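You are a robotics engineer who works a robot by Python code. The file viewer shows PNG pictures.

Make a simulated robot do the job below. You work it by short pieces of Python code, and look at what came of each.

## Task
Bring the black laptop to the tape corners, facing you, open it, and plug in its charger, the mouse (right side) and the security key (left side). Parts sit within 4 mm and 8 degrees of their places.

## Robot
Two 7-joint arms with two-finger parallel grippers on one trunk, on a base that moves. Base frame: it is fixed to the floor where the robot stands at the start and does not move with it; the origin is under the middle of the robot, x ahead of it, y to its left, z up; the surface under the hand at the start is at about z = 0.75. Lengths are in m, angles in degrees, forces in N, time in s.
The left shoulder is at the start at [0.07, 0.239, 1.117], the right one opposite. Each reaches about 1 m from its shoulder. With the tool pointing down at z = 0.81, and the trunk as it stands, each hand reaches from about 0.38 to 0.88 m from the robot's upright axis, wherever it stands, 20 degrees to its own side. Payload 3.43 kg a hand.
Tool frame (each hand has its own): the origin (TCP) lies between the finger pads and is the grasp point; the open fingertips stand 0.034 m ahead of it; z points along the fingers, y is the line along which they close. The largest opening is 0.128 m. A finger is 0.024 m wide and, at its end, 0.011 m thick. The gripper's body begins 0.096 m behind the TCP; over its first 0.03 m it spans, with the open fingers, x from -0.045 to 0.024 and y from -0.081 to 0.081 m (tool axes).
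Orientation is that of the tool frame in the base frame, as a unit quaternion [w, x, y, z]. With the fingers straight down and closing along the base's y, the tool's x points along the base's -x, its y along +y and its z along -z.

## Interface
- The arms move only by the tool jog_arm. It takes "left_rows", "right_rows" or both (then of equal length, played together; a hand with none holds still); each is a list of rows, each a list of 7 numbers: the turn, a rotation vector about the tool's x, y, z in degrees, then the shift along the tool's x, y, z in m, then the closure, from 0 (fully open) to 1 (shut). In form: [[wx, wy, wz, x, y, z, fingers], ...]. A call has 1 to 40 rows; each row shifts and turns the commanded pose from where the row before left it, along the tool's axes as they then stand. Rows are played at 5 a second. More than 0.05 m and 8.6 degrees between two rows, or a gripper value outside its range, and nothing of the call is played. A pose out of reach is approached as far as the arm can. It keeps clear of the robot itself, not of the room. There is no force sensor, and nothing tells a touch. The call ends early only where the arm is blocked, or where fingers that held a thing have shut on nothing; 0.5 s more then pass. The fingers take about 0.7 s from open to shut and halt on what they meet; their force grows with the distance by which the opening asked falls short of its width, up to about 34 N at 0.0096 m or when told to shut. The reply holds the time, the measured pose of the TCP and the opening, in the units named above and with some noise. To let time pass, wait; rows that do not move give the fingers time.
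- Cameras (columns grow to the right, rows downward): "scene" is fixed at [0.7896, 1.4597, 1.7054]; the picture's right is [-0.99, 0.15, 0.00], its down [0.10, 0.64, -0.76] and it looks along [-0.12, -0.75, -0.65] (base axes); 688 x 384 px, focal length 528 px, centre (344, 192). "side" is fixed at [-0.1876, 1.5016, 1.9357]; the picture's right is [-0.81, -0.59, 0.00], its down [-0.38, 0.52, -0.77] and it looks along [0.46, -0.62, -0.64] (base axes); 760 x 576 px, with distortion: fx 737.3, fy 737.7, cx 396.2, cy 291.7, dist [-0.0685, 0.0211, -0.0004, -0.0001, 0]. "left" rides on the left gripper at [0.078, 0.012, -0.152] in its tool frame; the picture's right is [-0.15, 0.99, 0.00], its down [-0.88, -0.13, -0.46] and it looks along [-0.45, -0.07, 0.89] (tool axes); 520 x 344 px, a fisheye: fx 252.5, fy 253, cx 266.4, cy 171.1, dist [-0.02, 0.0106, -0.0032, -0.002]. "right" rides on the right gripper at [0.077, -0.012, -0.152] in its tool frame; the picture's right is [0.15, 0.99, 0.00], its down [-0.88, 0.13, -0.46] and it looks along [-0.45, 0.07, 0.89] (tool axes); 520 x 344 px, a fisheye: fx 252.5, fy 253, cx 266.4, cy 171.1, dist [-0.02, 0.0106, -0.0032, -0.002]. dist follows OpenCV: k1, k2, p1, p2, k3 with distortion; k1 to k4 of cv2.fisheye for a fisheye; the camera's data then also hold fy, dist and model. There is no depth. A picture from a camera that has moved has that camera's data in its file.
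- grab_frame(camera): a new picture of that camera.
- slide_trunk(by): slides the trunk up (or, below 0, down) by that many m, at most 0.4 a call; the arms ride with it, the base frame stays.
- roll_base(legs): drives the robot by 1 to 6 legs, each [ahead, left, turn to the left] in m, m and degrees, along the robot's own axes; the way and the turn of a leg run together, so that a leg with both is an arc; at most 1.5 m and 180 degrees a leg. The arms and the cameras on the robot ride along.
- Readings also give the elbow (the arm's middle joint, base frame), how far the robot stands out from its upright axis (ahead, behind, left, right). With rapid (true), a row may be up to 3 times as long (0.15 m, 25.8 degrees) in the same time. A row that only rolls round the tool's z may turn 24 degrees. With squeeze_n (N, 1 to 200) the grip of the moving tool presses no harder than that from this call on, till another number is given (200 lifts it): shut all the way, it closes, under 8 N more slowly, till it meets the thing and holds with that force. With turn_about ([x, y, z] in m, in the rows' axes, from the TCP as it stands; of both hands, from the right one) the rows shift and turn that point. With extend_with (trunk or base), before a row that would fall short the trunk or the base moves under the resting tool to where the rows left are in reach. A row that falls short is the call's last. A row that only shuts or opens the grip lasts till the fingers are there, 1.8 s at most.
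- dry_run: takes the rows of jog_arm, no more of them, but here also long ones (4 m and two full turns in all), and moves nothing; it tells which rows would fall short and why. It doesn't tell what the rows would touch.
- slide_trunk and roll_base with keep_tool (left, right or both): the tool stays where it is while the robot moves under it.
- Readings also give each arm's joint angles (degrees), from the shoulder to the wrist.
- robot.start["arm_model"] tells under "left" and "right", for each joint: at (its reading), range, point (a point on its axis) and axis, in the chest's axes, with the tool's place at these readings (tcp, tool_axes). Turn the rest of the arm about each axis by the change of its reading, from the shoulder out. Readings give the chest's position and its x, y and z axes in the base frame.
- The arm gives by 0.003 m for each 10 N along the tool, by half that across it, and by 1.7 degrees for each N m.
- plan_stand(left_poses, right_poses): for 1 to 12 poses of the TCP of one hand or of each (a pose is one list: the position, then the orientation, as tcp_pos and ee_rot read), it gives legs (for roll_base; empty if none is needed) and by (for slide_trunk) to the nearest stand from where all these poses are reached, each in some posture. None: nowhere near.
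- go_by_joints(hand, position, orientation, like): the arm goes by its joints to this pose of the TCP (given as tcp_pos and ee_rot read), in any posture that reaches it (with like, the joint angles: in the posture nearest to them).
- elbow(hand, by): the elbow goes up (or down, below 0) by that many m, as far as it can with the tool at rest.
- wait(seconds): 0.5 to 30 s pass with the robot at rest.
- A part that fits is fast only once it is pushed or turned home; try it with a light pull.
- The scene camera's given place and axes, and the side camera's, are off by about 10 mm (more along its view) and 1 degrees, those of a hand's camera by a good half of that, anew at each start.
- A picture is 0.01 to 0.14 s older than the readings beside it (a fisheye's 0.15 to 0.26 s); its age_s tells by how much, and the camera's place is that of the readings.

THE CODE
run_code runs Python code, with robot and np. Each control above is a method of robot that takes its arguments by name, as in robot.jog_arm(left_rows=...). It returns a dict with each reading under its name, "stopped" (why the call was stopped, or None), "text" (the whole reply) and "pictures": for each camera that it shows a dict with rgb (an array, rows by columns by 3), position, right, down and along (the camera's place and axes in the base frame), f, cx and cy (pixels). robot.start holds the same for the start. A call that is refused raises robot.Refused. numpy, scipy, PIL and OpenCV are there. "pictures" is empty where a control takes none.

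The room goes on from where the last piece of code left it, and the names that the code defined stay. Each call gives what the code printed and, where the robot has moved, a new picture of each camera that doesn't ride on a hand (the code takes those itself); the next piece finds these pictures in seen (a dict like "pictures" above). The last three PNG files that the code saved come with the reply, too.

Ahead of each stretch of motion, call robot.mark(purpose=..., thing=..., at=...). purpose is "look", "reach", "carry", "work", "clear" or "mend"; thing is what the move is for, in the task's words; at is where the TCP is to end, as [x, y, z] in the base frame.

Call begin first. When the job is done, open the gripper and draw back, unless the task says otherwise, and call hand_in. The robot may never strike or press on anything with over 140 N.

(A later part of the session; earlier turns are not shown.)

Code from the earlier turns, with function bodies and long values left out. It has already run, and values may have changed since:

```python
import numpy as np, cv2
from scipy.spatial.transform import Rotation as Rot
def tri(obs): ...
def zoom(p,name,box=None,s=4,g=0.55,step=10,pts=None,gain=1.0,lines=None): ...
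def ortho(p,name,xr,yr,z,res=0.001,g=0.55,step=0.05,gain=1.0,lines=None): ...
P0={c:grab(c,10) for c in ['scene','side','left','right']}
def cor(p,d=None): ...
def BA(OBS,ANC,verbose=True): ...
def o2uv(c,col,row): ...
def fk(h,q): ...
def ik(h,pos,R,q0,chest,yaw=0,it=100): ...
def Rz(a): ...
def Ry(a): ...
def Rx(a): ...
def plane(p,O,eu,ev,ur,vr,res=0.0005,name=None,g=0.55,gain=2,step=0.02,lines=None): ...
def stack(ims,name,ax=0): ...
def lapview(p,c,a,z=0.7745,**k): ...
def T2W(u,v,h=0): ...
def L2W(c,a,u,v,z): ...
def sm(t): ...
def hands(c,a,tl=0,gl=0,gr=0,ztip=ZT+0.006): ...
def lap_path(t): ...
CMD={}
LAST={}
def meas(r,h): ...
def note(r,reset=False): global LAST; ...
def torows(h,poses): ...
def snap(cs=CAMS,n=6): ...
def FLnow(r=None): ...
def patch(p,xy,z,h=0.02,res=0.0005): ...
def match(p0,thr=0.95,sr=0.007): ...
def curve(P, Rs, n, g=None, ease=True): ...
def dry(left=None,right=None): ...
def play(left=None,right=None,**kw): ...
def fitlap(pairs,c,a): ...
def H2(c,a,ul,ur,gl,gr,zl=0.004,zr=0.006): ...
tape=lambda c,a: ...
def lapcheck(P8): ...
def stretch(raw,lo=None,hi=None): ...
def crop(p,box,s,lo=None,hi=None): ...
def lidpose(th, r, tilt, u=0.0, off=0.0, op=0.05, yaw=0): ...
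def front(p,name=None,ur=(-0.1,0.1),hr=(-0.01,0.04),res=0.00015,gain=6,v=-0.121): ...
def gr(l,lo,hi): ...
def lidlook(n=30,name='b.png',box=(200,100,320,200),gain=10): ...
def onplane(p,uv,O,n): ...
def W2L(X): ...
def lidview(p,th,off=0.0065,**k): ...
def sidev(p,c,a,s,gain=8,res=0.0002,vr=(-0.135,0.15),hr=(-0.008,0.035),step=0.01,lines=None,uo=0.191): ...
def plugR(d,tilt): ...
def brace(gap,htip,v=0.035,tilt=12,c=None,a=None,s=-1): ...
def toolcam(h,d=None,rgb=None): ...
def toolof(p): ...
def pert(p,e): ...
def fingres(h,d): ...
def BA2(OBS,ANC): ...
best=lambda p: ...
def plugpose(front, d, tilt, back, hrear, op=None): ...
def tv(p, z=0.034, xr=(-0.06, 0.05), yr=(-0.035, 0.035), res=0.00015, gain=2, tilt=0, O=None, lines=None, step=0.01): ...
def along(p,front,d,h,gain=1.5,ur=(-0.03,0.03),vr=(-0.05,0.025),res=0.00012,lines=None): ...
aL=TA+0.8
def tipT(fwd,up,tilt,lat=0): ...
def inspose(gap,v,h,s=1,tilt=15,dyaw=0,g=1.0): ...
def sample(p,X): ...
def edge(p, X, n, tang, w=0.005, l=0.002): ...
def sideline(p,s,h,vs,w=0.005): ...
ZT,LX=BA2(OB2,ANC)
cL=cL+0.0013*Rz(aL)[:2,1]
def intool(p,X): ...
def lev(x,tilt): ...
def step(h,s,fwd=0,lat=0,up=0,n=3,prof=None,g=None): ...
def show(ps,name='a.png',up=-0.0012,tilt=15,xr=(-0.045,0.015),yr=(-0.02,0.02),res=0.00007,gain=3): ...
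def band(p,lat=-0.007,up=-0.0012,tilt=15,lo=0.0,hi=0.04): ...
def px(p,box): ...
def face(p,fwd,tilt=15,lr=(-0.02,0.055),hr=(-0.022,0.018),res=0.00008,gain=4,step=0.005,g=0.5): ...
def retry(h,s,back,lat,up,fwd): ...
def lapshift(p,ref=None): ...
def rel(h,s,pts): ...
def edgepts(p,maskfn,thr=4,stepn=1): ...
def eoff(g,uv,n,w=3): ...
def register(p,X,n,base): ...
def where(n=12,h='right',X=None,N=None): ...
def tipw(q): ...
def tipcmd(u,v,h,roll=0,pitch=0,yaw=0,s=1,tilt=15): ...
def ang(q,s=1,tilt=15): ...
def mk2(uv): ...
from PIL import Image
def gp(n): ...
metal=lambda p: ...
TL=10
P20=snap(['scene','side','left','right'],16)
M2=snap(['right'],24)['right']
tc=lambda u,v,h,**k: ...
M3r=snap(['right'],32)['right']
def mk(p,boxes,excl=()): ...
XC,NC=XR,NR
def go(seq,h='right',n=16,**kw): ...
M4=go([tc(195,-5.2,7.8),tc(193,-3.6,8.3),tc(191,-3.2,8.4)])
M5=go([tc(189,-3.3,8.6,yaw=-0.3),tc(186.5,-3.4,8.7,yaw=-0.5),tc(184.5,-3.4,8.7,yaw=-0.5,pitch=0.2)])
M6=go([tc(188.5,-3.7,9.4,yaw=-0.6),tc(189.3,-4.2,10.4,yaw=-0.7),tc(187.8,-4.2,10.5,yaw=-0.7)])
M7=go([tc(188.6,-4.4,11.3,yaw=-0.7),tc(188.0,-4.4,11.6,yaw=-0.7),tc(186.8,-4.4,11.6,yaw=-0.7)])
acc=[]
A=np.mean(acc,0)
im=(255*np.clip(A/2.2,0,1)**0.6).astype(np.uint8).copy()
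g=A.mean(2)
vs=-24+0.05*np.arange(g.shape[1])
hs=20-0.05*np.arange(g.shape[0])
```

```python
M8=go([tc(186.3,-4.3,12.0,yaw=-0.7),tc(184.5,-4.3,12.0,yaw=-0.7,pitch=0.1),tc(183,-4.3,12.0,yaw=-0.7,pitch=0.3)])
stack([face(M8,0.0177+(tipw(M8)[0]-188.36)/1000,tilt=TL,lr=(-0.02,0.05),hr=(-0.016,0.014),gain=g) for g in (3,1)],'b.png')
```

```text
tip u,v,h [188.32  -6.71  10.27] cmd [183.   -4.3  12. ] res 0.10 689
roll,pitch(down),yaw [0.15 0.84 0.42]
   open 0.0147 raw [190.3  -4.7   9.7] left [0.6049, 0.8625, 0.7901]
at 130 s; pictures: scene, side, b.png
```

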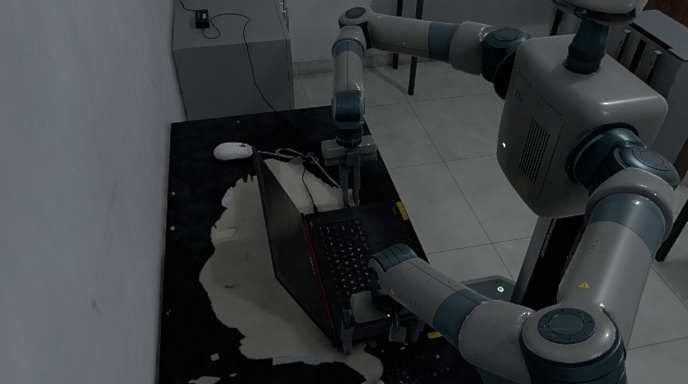

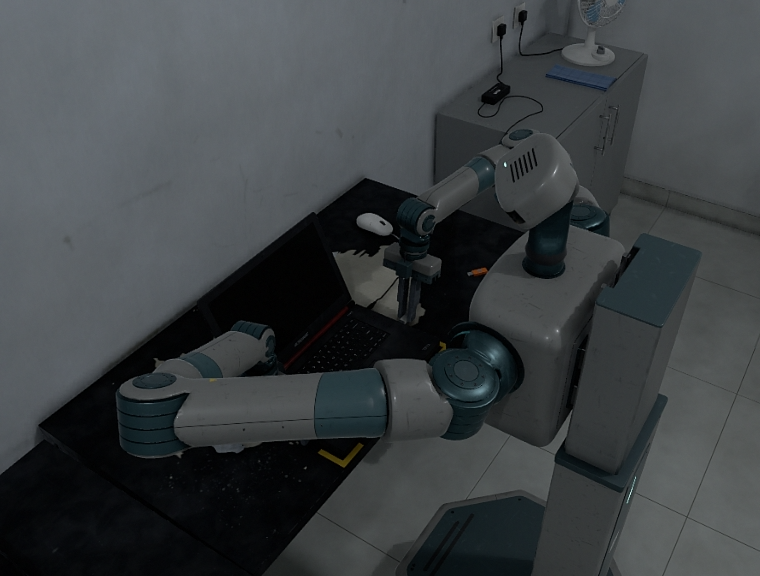

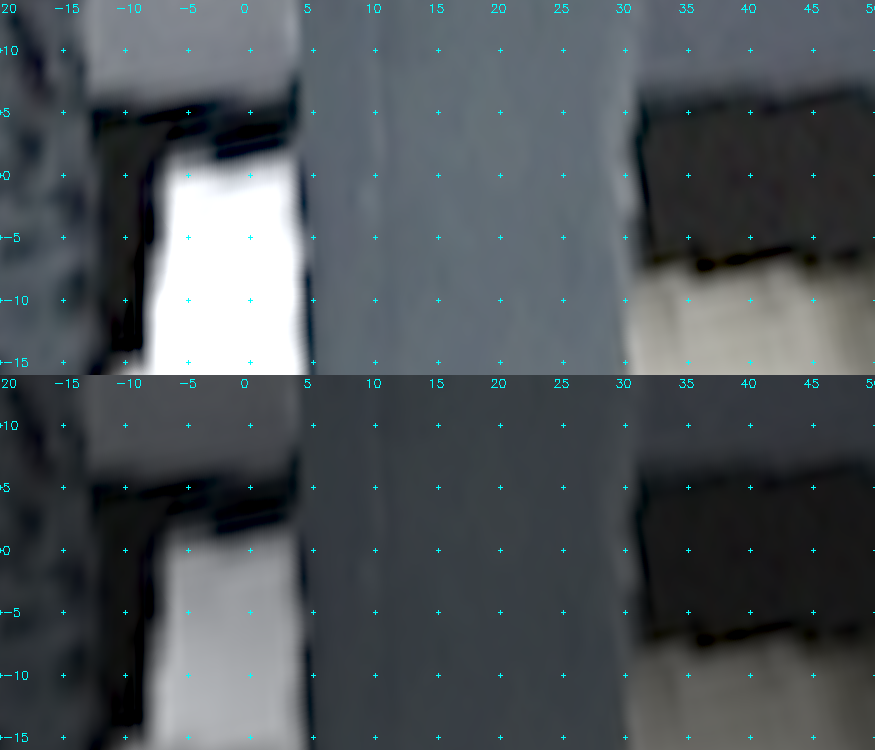

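```python
def prof(p,fn,ts,ss):
    q=toolcam(p['name'],rgb=p['rgb']); X=np.array([[fn(t/1000,s/1000) for s in ss] for t in ts]); return sample(q,X).mean(1)
def cross(ts,pr):
    d=np.gradient(pr,ts); i=np.abs(d).argmax(); w=np.clip(d*np.sign(d[i])-0.3*abs(d[i]),0,None)*(np.abs(ts-ts[i])<2.5); return round(float((w*ts).sum()/w.sum()),2)
for nm,p in [('M2',M2),('M3',M3r),('M4',M4),('M5',M5),('M6',M6),('M7',M7),('M8',M8)]:
    ts=np.arange(-3,3,0.1); top=cross(ts,prof(p,lambda t,s:tipT(0.0177,t,TL,s),ts,np.linspace(-5,2,15)))
    ts=np.arange(4,11,0.1); deck=cross(ts,prof(p,lambda t,s:tipT(0.0177,t,TL,s),ts,np.linspace(-11,2,27)))
    ts=np.arange(-9,-4,0.1); le=cross(ts,prof(p,lambda t,s:tipT(s,-0.00025,TL,t),ts,np.linspace(7,15,17)))
    ts=np.arange(-11,-4,0.1); bot=cross(ts,prof(p,lambda t,s:tipT(0.0177,t,TL,s),ts,np.linspace(34,48,27)))
    ts=np.arange(4,11,0.1); deck2=cross(ts,prof(p,lambda t,s:tipT(0.0177,t,TL,s),ts,np.linspace(34,48,27)))
    print(nm,np.round(tipw(p),2),'top',top,'deck',deck,'left',le,'bot',bot,'deck2',deck2)
ts=np.arange(-7,2,0.5); print(np.c_[ts,prof(M3r,lambda t,s:tipT(0.0177+0.0095,s,TL,t),ts,np.linspace(-2.5,1,8))].round(1).T)
ts=np.arange(-8,11,0.5); print(np.c_[ts,prof(M3r,lambda t,s:tipT(0.0177+0.0095,t,TL,s),ts,np.linspace(-1.5,2,8))].round(1).T)
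ts=np.arange(-11,-3,0.5); print(np.c_[ts,prof(M4,lambda t,s:tipT(0.0177+0.0033,s,TL,t),ts,np.linspace(-2,1.5,8))].round(1).T)
ims=[]
for p in [M3r,M4,M5,M6,M8]:
    im=p['rgb'][168:196,256:282]; ims.append(cv2.resize((255*np.clip(im*1.6/255,0,1)**0.6).astype(np.uint8),None,fx=14,fy=14,interpolation=cv2.INTER_NEAREST))
stack(ims,'a.png',1)
```

```text
M2 [577.77 307.     3.94] top -0.37 deck 4.76 left -6.25 bot -8.13 deck2 5.2
M3 [197.88  -9.97   8.44] top -0.11 deck 6.83 left -6.07 bot -5.25 deck2 4.91
M4 [191.65  -6.39   8.33] top -0.76 deck 5.73 left -6.06 bot -4.39 deck2 10.81
M5 [188.36  -5.68   8.66] top -0.74 deck 8.23 left -6.07 bot -6.99 deck2 8.89
M6 [188.39  -6.05   9.27] top -0.53 deck 7.66 left -6.08 bot -7.44 deck2 8.4
M7 [188.4   -6.75  10.18] top 0.07 deck 6.77 left -6.1 bot -8.5 deck2 7.39
M8 [188.32  -6.71  10.27] top 0.17 deck 6.54 left -6.1 bot -8.5 deck2 7.19
[[-7.  -6.5 -6.  -5.5 -5.  -4.5 -4.  -3.5 -3.  -2.5 -2.  -1.5 -1.  -0.5  0.   0.5  1.   1.5]
 [ 1.   1.1  1.1  1.3  1.5  2.6  5.3 10.6 11.6 10.1  7.5  5.3  4.5  3.9  3.5  3.5  4.2  8.4]]
[[-8.  -7.5 -7.  -6.5 -6.  -5.5 -5.  -4.5 -4.  -3.5 -3.  -2.5 -2.  -1.5 -1.  -0.5  0.   0.5  1.   1.5  2.   2.5  3.   3.5  4.   4.5  5.   5.5  6.   6.5  7.
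   7.5  8.   8.5  9.   9.5 10.  10.5]
 [ 4.7  4.   3.3  2.3  1.4  1.   1.4  2.1  3.1  4.1  4.8  5.1  5.4  5.6  5.6  5.7  5.7  5.8  8.5 12.2 14.3 12.9 10.9  7.9  4.4  1.8  1.2  1.2  1.3  1.6  2.6
   5.3  8.5 12.  15.4 18.6 20.8 22.6]]
[[-11.  -10.5 -10.   -9.5  -9.   -8.5  -8.   -7.5  -7.   -6.5  -6.   -5.5  -5.   -4.5  -4.   -3.5]
 [  1.    1.    1.    0.9   0.8   1.    2.3   5.   12.1  20.5  27.9  35.   40.8  44.9  47.9  49.3]]
at 130 s; pictures: a.png
```

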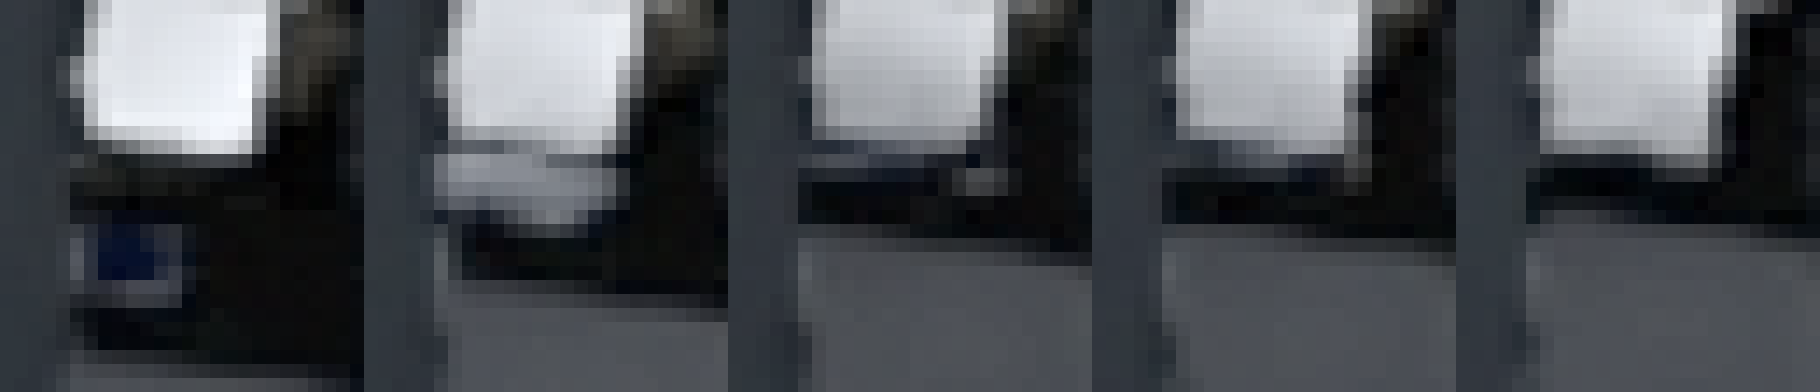

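```python
M9=go([tc(188.3,-3.8,12.3,yaw=-0.7),tc(188.6,-3.3,12.6,yaw=-0.7),tc(187.6,-3.3,12.6,yaw=-0.7),tc(186.3,-3.3,12.6,yaw=-0.7)])
```

```text
tip u,v,h [188.28  -6.29  10.69] cmd [186.3  -3.3  12.6] res 0.10 686
roll,pitch(down),yaw [0.34 0.54 0.56]
   open 0.0147 raw [190.8  -4.7   9.7] left [0.6048, 0.8626, 0.7901]
at 131 s; pictures: scene, side
```

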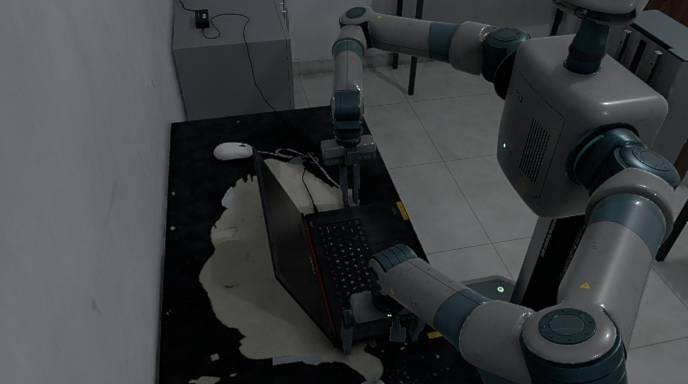

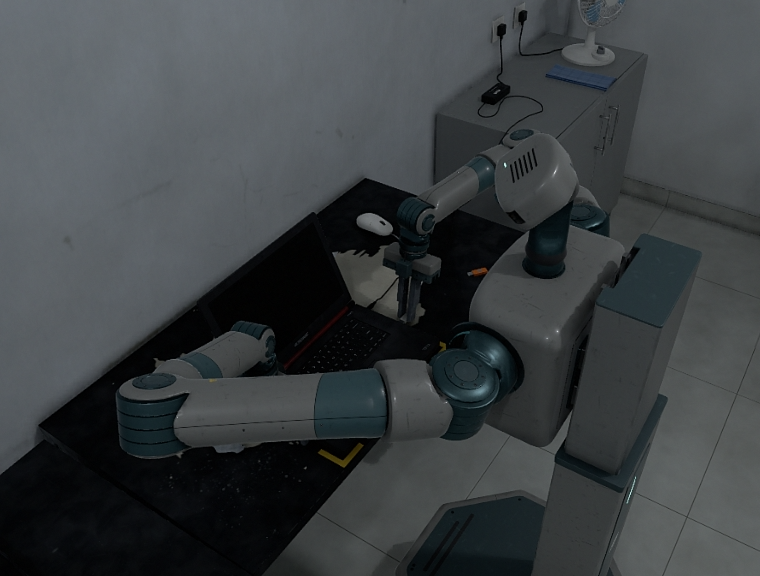

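```python
M10=go([tc(187.4,-3.2,13.3,yaw=-0.8,roll=-0.2),tc(187.0,-3.1,13.6,yaw=-0.9,roll=-0.3),tc(185.8,-3.1,13.6,yaw=-0.9,roll=-0.3,pitch=0.2)])
```

```text
tip u,v,h [188.23  -6.08  11.42] cmd [185.8  -3.1  13.6] res 0.09 686
roll,pitch(down),yaw [0.18 0.54 0.31]
   open 0.0147 raw [191.2  -4.3  11.2] left [0.6049, 0.8626, 0.79]
at 132 s; pictures: scene, side
```

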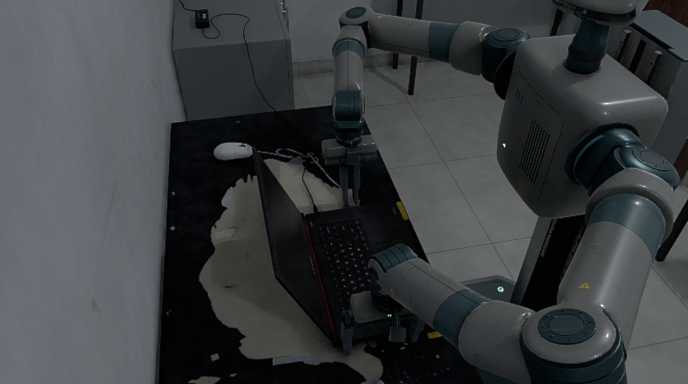

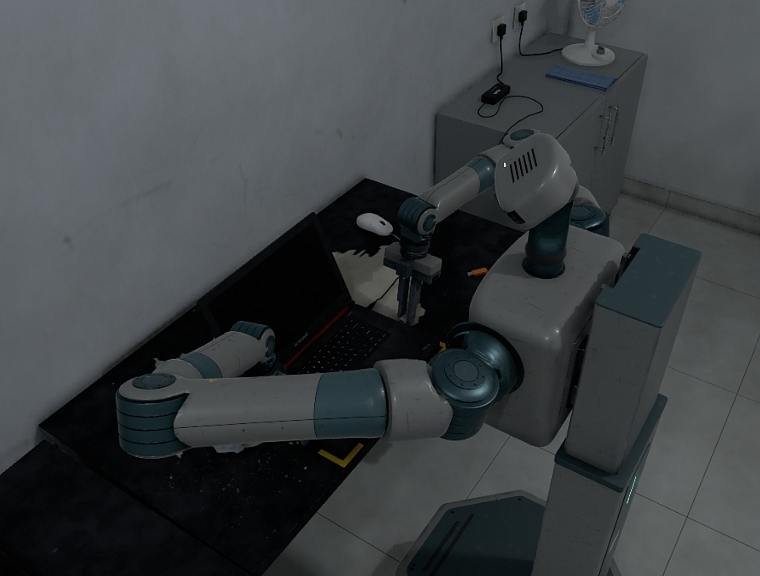

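```python
M11=go([tc(184,-3.6,12.6,yaw=-0.9,roll=-0.3,pitch=0.5),tc(181.5,-3.8,12.2,yaw=-0.9,roll=-0.3,pitch=1.1),tc(179.5,-3.8,12.2,yaw=-0.9,roll=-0.3,pitch=1.6)])
stack([face(M11,0.0177+(tipw(M11)[0]-188.36)/1000,tilt=TL,lr=(-0.02,0.05),hr=(-0.016,0.014),gain=g) for g in (3,1)],'b.png')
```

```text
tip u,v,h [188.13  -6.05  11.42] cmd [179.5  -3.8  12.2] res 0.09 686
roll,pitch(down),yaw [-0.24  0.3  -0.19]
   open 0.0147 raw [191.   -4.2  11.2] left [0.6048, 0.8624, 0.7902]
at 132 s; pictures: scene, side, b.png
```

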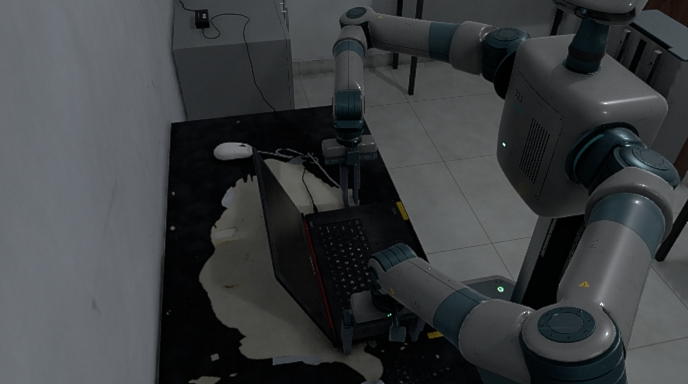

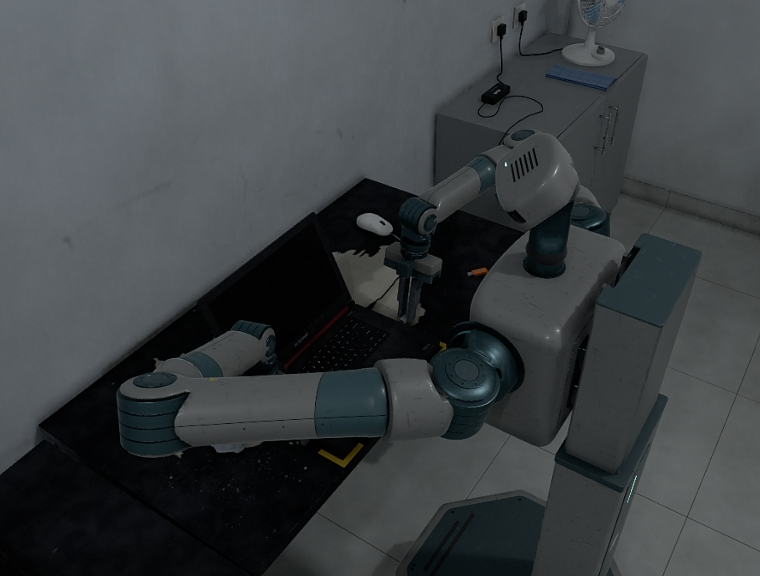

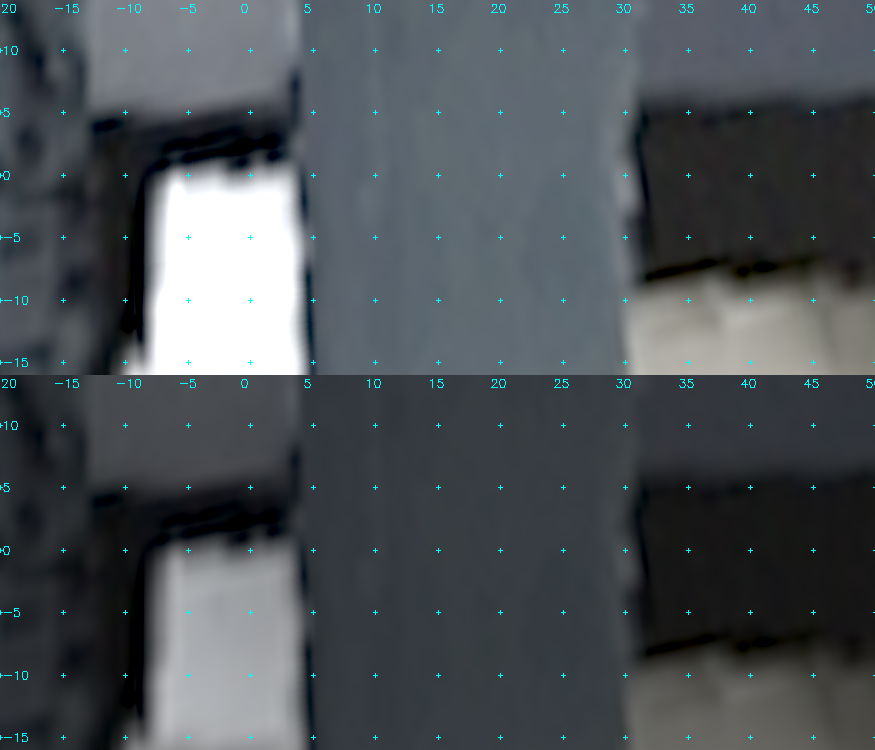

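```python
M12=go([tc(186,-4.0,12.2,yaw=-0.7,roll=-0.1,pitch=0.4),tc(188.8,-4.6,12.0,yaw=-0.7,roll=-0.1,pitch=0.2),tc(187.8,-4.6,12.0,yaw=-0.7,roll=-0.1,pitch=0.2),tc(186,-4.6,12.0,yaw=-0.7,roll=-0.1,pitch=0.3)])
```

```text
tip u,v,h [188.2   -6.07  11.38] cmd [186.   -4.6  12. ] res 0.09 683
roll,pitch(down),yaw [-0.12 -0.14  0.22]
   open 0.0147 raw [191.1  -4.3  11.2] left [0.605, 0.8627, 0.79]
at 134 s; pictures: scene, side
```

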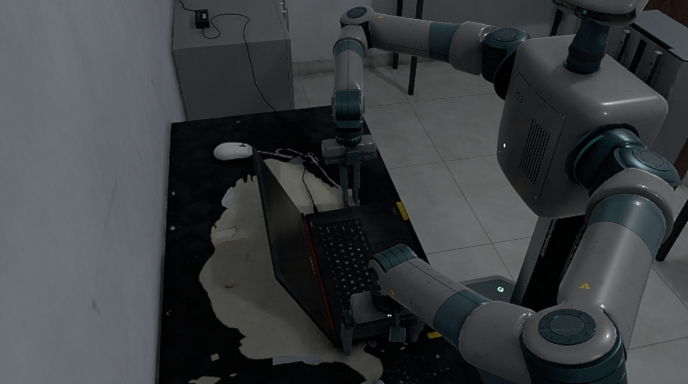

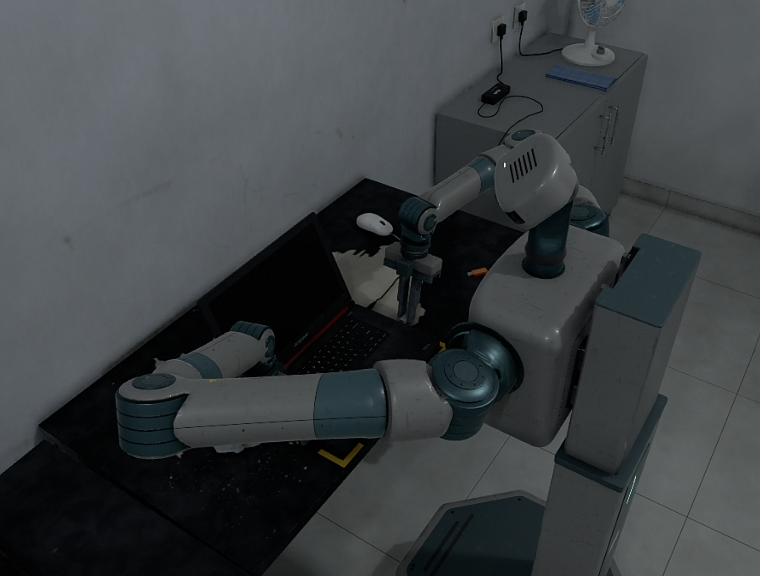

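```python
M13=go([tc(188.6,-5.1,11.8,yaw=-0.6),tc(188.6,-5.4,11.7,yaw=-0.6),tc(187.3,-5.4,11.7,yaw=-0.6)])
```

```text
tip u,v,h [186.81  -7.01  11.13] cmd [187.3  -5.4  11.7] res 0.09 675
roll,pitch(down),yaw [0.17 0.12 0.4 ]
   open 0.0147 raw [187.7  -5.1  10.7] left [0.6049, 0.8627, 0.79]
at 134 s; pictures: scene, side
```

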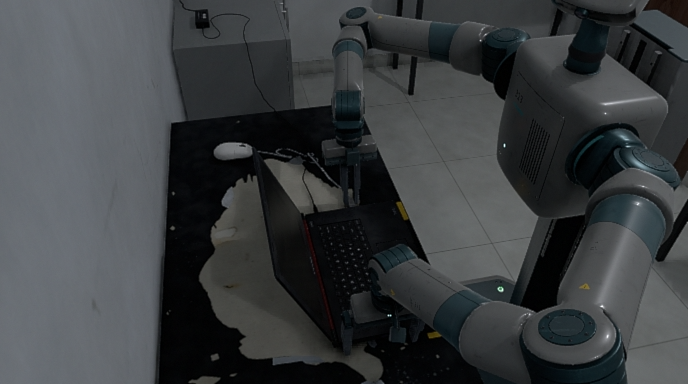

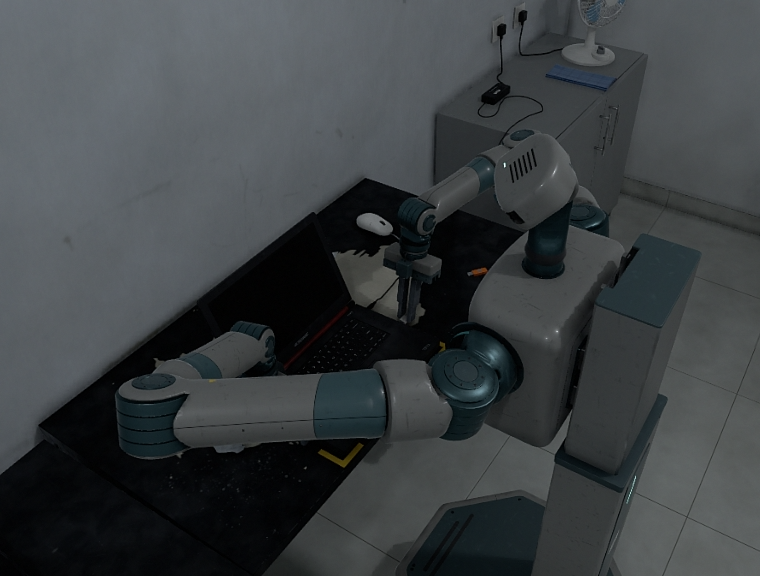

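```python
M14=go([tc(184.5,-5.2,11.7,yaw=-0.7,pitch=0.1),tc(181.5,-5.1,11.7,yaw=-0.7,pitch=0.4),tc(178.5,-5.1,11.7,yaw=-0.7,pitch=0.7)])
```

```text
tip u,v,h [183.34  -7.05  11.11] cmd [178.5  -5.1  11.7] res 0.11 664
roll,pitch(down),yaw [0.25 0.09 0.45]
   open 0.0147 raw [183.1  -5.7  10.9] left [0.6049, 0.8626, 0.79]
at 135 s; pictures: scene, side
```

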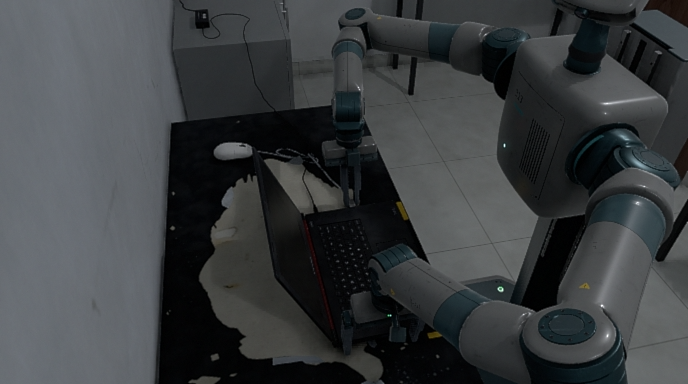

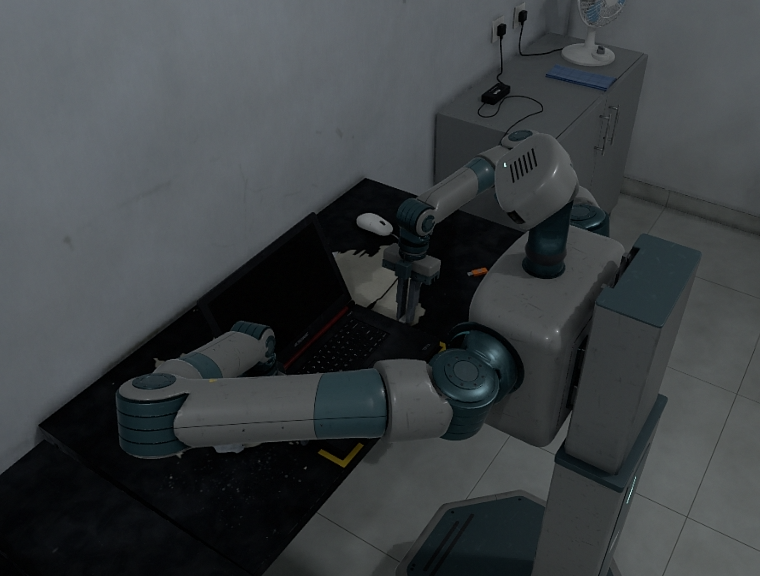

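```python
M15=go([tc(176,-5.1,11.7,yaw=-0.8,pitch=0.9),tc(173.5,-5.1,11.7,yaw=-0.8,pitch=1.1),tc(171.5,-5.1,11.7,yaw=-0.8,pitch=1.2)])
show([M3r,M14,M15],'b.png',up=0.002,tilt=TL,xr=(-0.025,0.035),gain=2)
```

```text
tip u,v,h [176.76  -7.06  11.08] cmd [171.5  -5.1  11.7] res 0.10 624
roll,pitch(down),yaw [ 0.08 -0.08  0.25]
   open 0.0147 raw [179.   -4.6  11. ] left [0.6049, 0.8626, 0.7901]
at 136 s; pictures: scene, side, b.png
```

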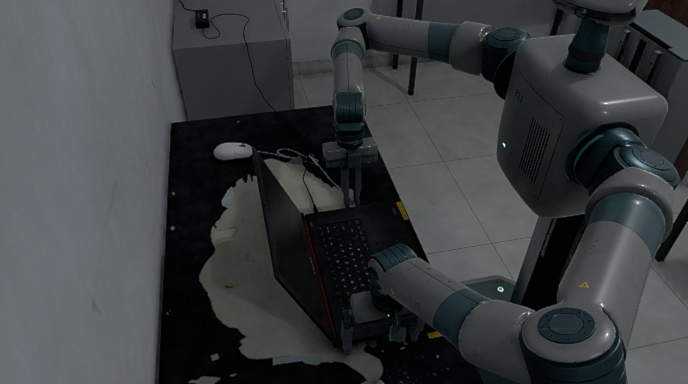

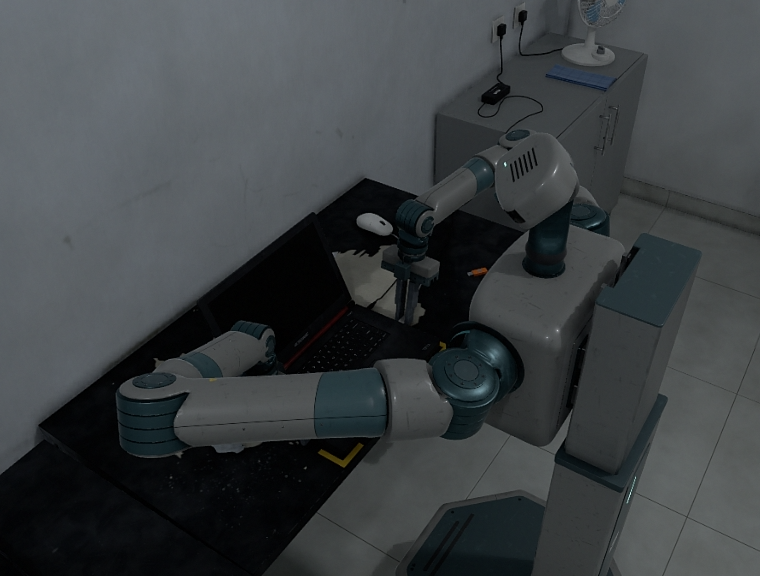

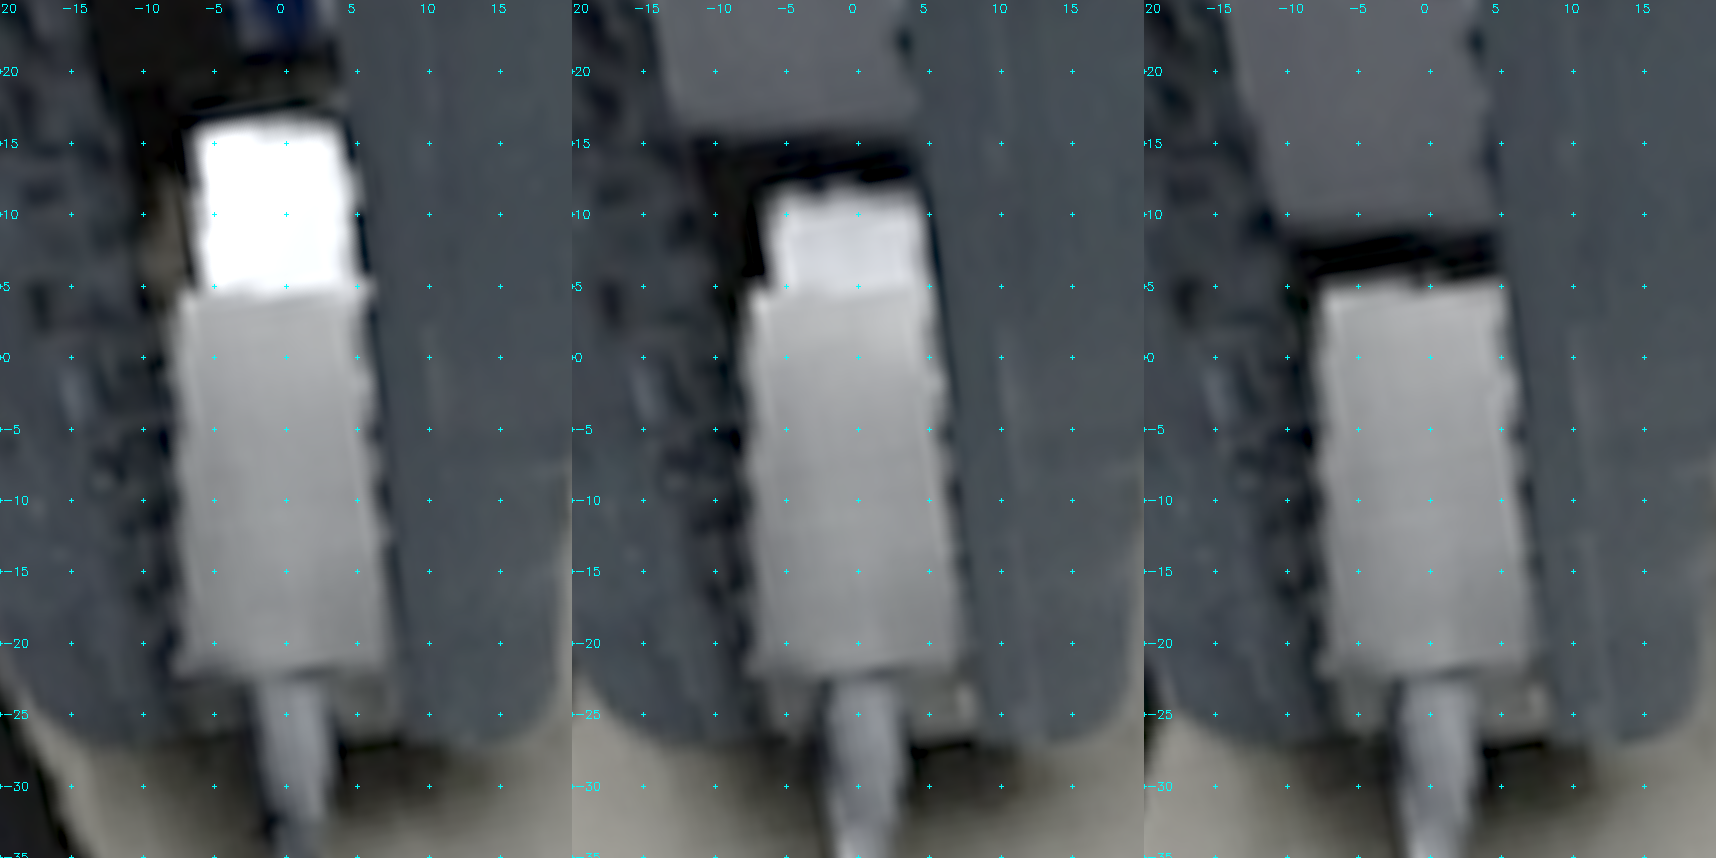

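```python
M16=go([tc(169.5,-5.1,11.7,yaw=-0.8,pitch=1.5),tc(168,-5.1,11.7,yaw=-0.8,pitch=1.8)])
u=tipw(M16)[0]
if u>175.3:
    M17=go([tc(173,-5.1,11.6,yaw=-0.6,pitch=0.8),tc(u+1,-5.1,11.5,yaw=-0.4,pitch=0.0),tc(u+3,-5.1,11.4,yaw=-0.3,pitch=-0.3)])
P22=snap(['scene','side','left','right'],16)
zoom(P22['left'],'a.png',None,s=3,gain=3,step=40)
ims=[]
for p in [P22['side'],P20['scene'],P0['right']]:
    ortho(best(p),'b.png',(0.50,0.60),(0.11,0.22),ZT+0.006,res=0.0002,step=0.02,gain=1.5); ims.append(np.array(Image.open('b.png')))
stack(ims,'b.png',1)
```

```text
tip u,v,h [176.75  -7.03  11.12] cmd [168.   -5.1  11.7] res 0.11 640
roll,pitch(down),yaw [ 0.19 -0.32  0.15]
   open 0.0147 raw [178.9  -4.5  11.1] left [0.605, 0.8625, 0.7901]
tip u,v,h [176.69  -7.08  11.03] cmd [179.75  -5.1   11.4 ] res 0.11 619
roll,pitch(down),yaw [0.31 0.17 0.81]
   open 0.0147 raw [178.9  -4.6  11. ] left [0.6047, 0.8629, 0.79]
at 138 s; pictures: scene, side, a.png, b.png
```

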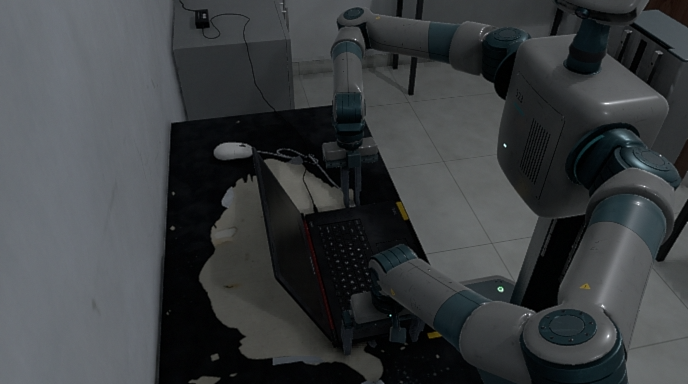

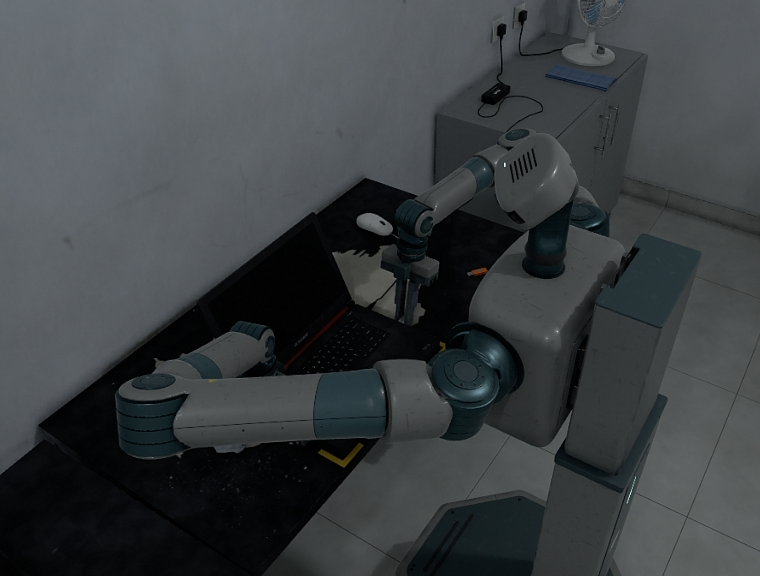

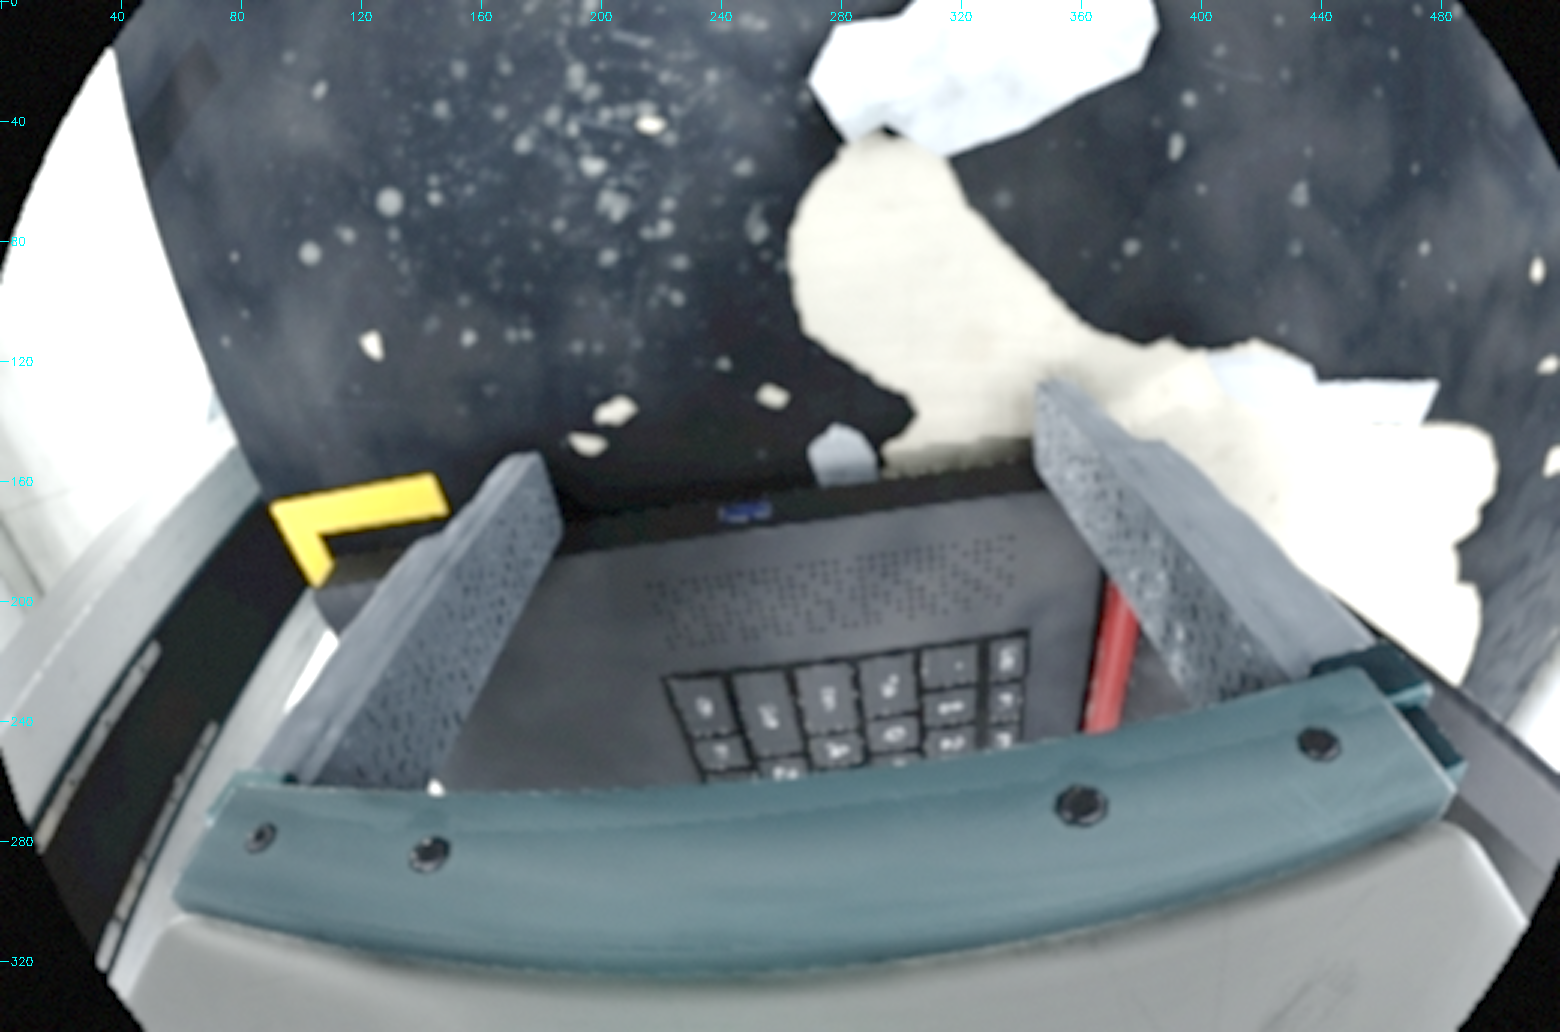

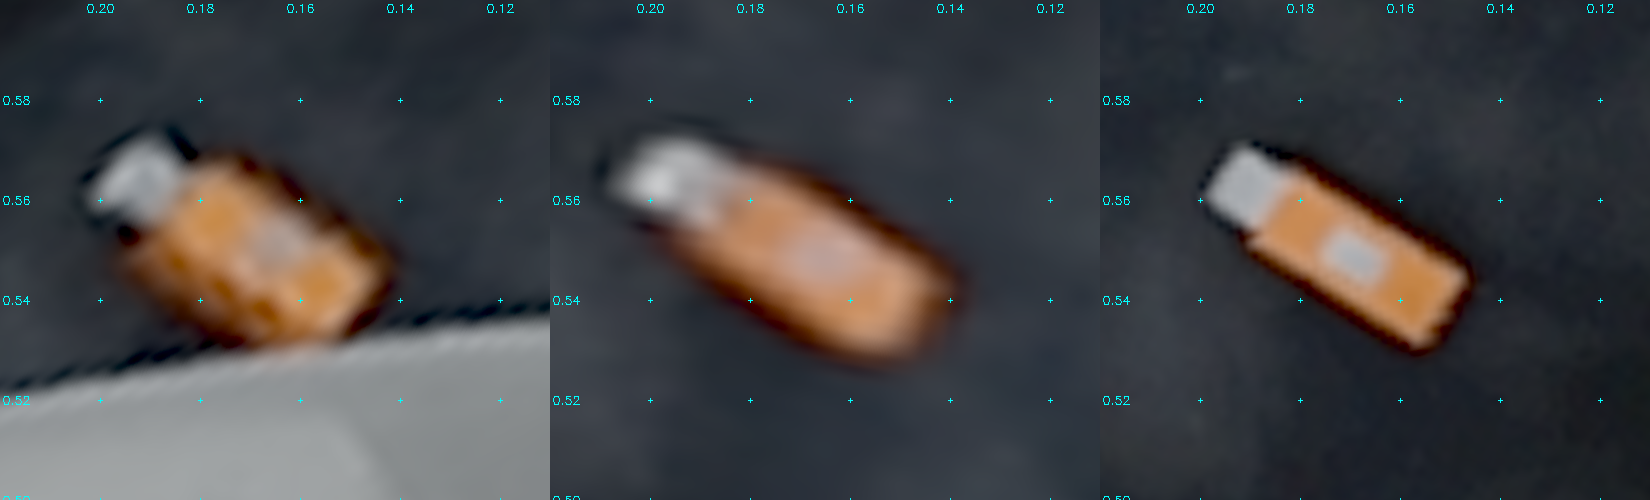

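```python
kf=np.array([0.5595,0.186]); kd=57
GK=plugpose(kf,kd,TL,0.005,0.002)
IN=[tipcmd(u,22.5,10,s=-1,tilt=TL) for u in (-215,-178)]
ch=np.array(LAST['chest position']); yaw=LAST['robot x, y, heading'][2]
def follow(h,q,poses,chest,yaw):
    for p in poses: q,e,a,pts=ik(h,p[0],p[1],q,chest,yaw,it=25)
    return q,e,a,pts
up=np.array([0,0,0.08])
q,e,a,pts=follow('right',LAST['right_joint angles'],curve([CMD['right'][0],GK[0]],[CMD['right'][1],GK[1]],8),ch,yaw); print('grasp',q.round(),e,a); qg=q
for sh in (0,0.1,0.2,0.3,0.4):
    c2=ch+Rz(yaw)@[0,sh,0]
    q,e,a,pts=follow('right',qg,curve([GK[0]+up+c2-ch,IN[0][0]+up,IN[0][0]],[GK[1],plugR(-15,TL),IN[0][1]],20),c2,yaw); print(sh,q.round(),round(e,4),round(a,1),pts[3].round(2),end=' | ')
    q,e,a,pts=follow('right',q,[IN[1]],c2,yaw); print(q.round(),round(e,4),round(a,1))
P7q=lambda G:list(map(float,np.r_[G[0],np.roll(Rot.from_matrix(G[1]).as_quat(),1)]))
print(robot.plan_stand(right_poses=[P7q(x) for x in IN])['text'])
print(robot.plan_stand(right_poses=[P7q(x) for x in IN+[GK]])['text'])
for sh in (0.1,0.2,0.3,0.4):
    c2=ch-Rz(yaw)@[0,sh,0]
    q,e,a,pts=follow('left',LAST['left_joint angles'],curve([CMD['left'][0]+up+c2-ch,GK[0]+up,GK[0]],[CMD['left'][1],plugR(-15,TL),GK[1]],20),c2,yaw); print('L',sh,q.round(),round(e,4),round(a,1),pts[3].round(2))
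```

```text
grasp [ 72.  92. -92. 127.  82. -65. -18.] 2.603703785810335e-16 3.27889410040609e-14
0 [  69.  -23.  -80.   65.   64. -108.  172.] 0.0241 2.1 [0.56 0.6  0.99] | [  62.  -21.  -73.   73.   55. -115.  172.] 0.005 2.7
0.1 [  61.  -12.  -73.   86.   58. -115.  172.] 0.0162 7.1 [0.57 0.62 0.93] | [  61.   -7.  -73.   92.   60. -115.  172.] 0.019 8.8
0.2 [  61.    1.  -73.  102.   63. -115.  172.] 0.0202 10.4 [0.58 0.62 0.93] | [  61.    6.  -73.  107.   65. -115.  172.] 0.0191 10.4
0.3 [  61.   15.  -73.  114.   67. -115.  172.] 0.0152 9.0 [0.58 0.62 0.93] | [  61.   20.  -72.  117.   68. -115.  172.] 0.0117 7.3
0.4 [  64.   30.  -75.  121.   71. -113.  172.] 0.0 4.0 [0.56 0.61 0.96] | [  66.   36.  -77.  123.   72. -109.  172.] 0.0 1.6
legs: [[0.075, 0.075, 0.0]]
by: 0.0
legs: [[0.075, 0.075, 0.0]]
by: 0.0
L 0.1 [  72.  -23.  -92.   62.   69. -100.  153.] 0.1818 14.7 [0.57 0.58 1.  ]
L 0.2 [ 75. -23. -94.  82.  74. -99. 161.] 0.0235 2.1 [0.58 0.48 1.03]
L 0.3 [ 79. -12. -98. 102.  77. -97. 168.] 0.0 0.0 [0.62 0.46 1.04]
L 0.4 [ 79.   0. -97. 117.  75. -98. 171.] 0.0 0.0 [0.63 0.45 1.04]
at 138 s; pictures: scene, side
```

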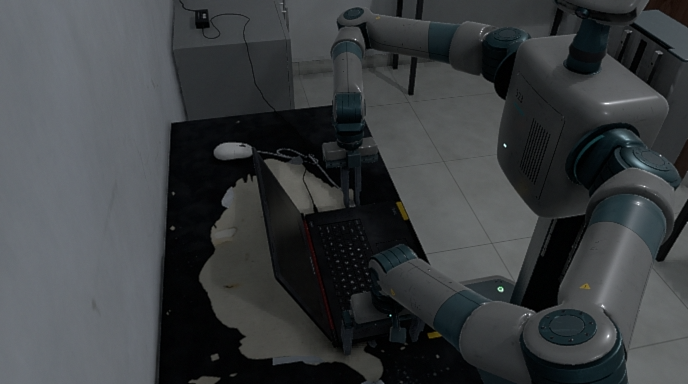

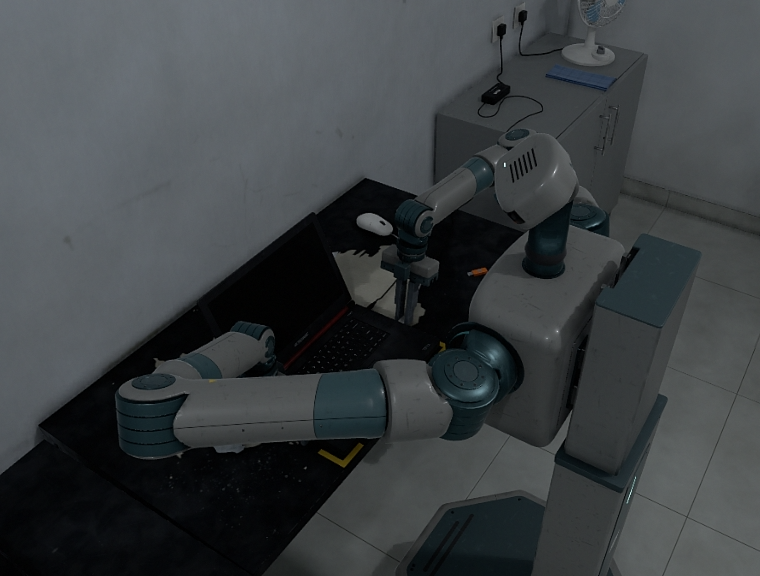

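```python
for bk,sh in ((0.1,0.2),(0.15,0.15),(0.15,0.2),(0.15,0.25),(0.2,0.2),(0.2,0.25),(0.2,0.3),(0.15,0.35),(0.25,0.3)):
    c2=ch+Rz(yaw)@[-bk,sh,0]
    q,e,a,pts=follow('right',qg,curve([GK[0]+up+c2-ch,IN[0][0]+up,IN[0][0]],[GK[1],plugR(-15,TL),IN[0][1]],20),c2,yaw); print(bk,sh,q.round(),round(e,4),round(a,1),pts[3].round(2),end=' | ')
    q,e,a,pts=follow('right',q,[IN[1]],c2,yaw); print(q.round(),round(e,4),round(a,1))
# dry run in the present stand, with the target shifted the other way
for bk,sh in ((0.15,0.2),(0.2,0.25)):
    d=Rz(yaw)@[-bk,sh,0]
    pth=curve([CMD['right'][0],GK[0]+up],[CMD['right'][1],GK[1]],4)+curve([GK[0]+up,IN[0][0]+up-d+[0,0.05,0],IN[0][0]-d],[GK[1],plugR(-15,TL),IN[0][1]],26)+[(IN[1][0]-d,IN[1][1])]
    lp=curve([CMD['left'][0],CMD['left'][0]+[0,0.14,0.09]],[CMD['left'][1]]*2,4); lp+=[lp[-1]]*(len(pth)-4)
    dry(left=lp,right=pth)
```

```text
0.1 0.2 [  86.    2. -101.   84.   86.  -89.  172.] 0.0 0.3 [0.53 0.62 1.09] | [  86.    7. -100.   88.   85.  -89.  172.] 0.0 0.3
0.15 0.15 [  86.   -8. -101.   64.   88.  -89.  162.] 0.0 0.0 [0.47 0.63 1.09] | [  86.   -2. -101.   70.   88.  -88.  163.] 0.0 0.0
0.15 0.2 [  87.   -1. -101.   72.   88.  -88.  163.] 0.0 0.0 [0.48 0.63 1.09] | [  87.    4. -102.   77.   87.  -88.  164.] 0.0 0.0
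0.15 0.25 [  87.    6. -101.   79.   86.  -88.  164.] 0.0 0.0 [0.48 0.63 1.09] | [  87.   11. -101.   83.   86.  -88.  163.] 0.0 0.0
0.2 0.2 [  86.   -4. -100.   58.   87.  -88.  153.] 0.0 0.0 [0.42 0.65 1.09] | [  86.    1. -101.   64.   87.  -88.  154.] 0.0 0.0
0.2 0.25 [  86.    3. -101.   66.   87.  -88.  154.] 0.0 0.0 [0.43 0.65 1.09] | [  87.    8. -101.   71.   86.  -87.  154.] 0.0 0.0
0.2 0.3 [  87.    9. -101.   72.   86.  -88.  154.] 0.0 0.0 [0.43 0.65 1.09] | [  87.   14. -101.   76.   85.  -87.  153.] 0.0 0.0
0.15 0.35 [ 86.  19. -99.  89.  83. -89. 161.] 0.0 0.0 [0.47 0.63 1.09] | [  86.   23. -100.   92.   83.  -89.  159.] 0.0 0.0
0.25 0.3 [ 86.   5. -99.  57.  86. -88. 143.] 0.0 0.0 [0.38 0.69 1.09] | [  86.    9. -100.   62.   86.  -87.  143.] 0.0 0.0
left_rows 31 max deg 0.0 max m 0.0518
right_rows 31 max deg 11.41 max m 0.0882
every row is in reach
left_rows 31 max deg 0.0 max m 0.0518
right_rows 31 max deg 11.41 max m 0.0882
every row is in reach
at 138 s; pictures: scene, side
```

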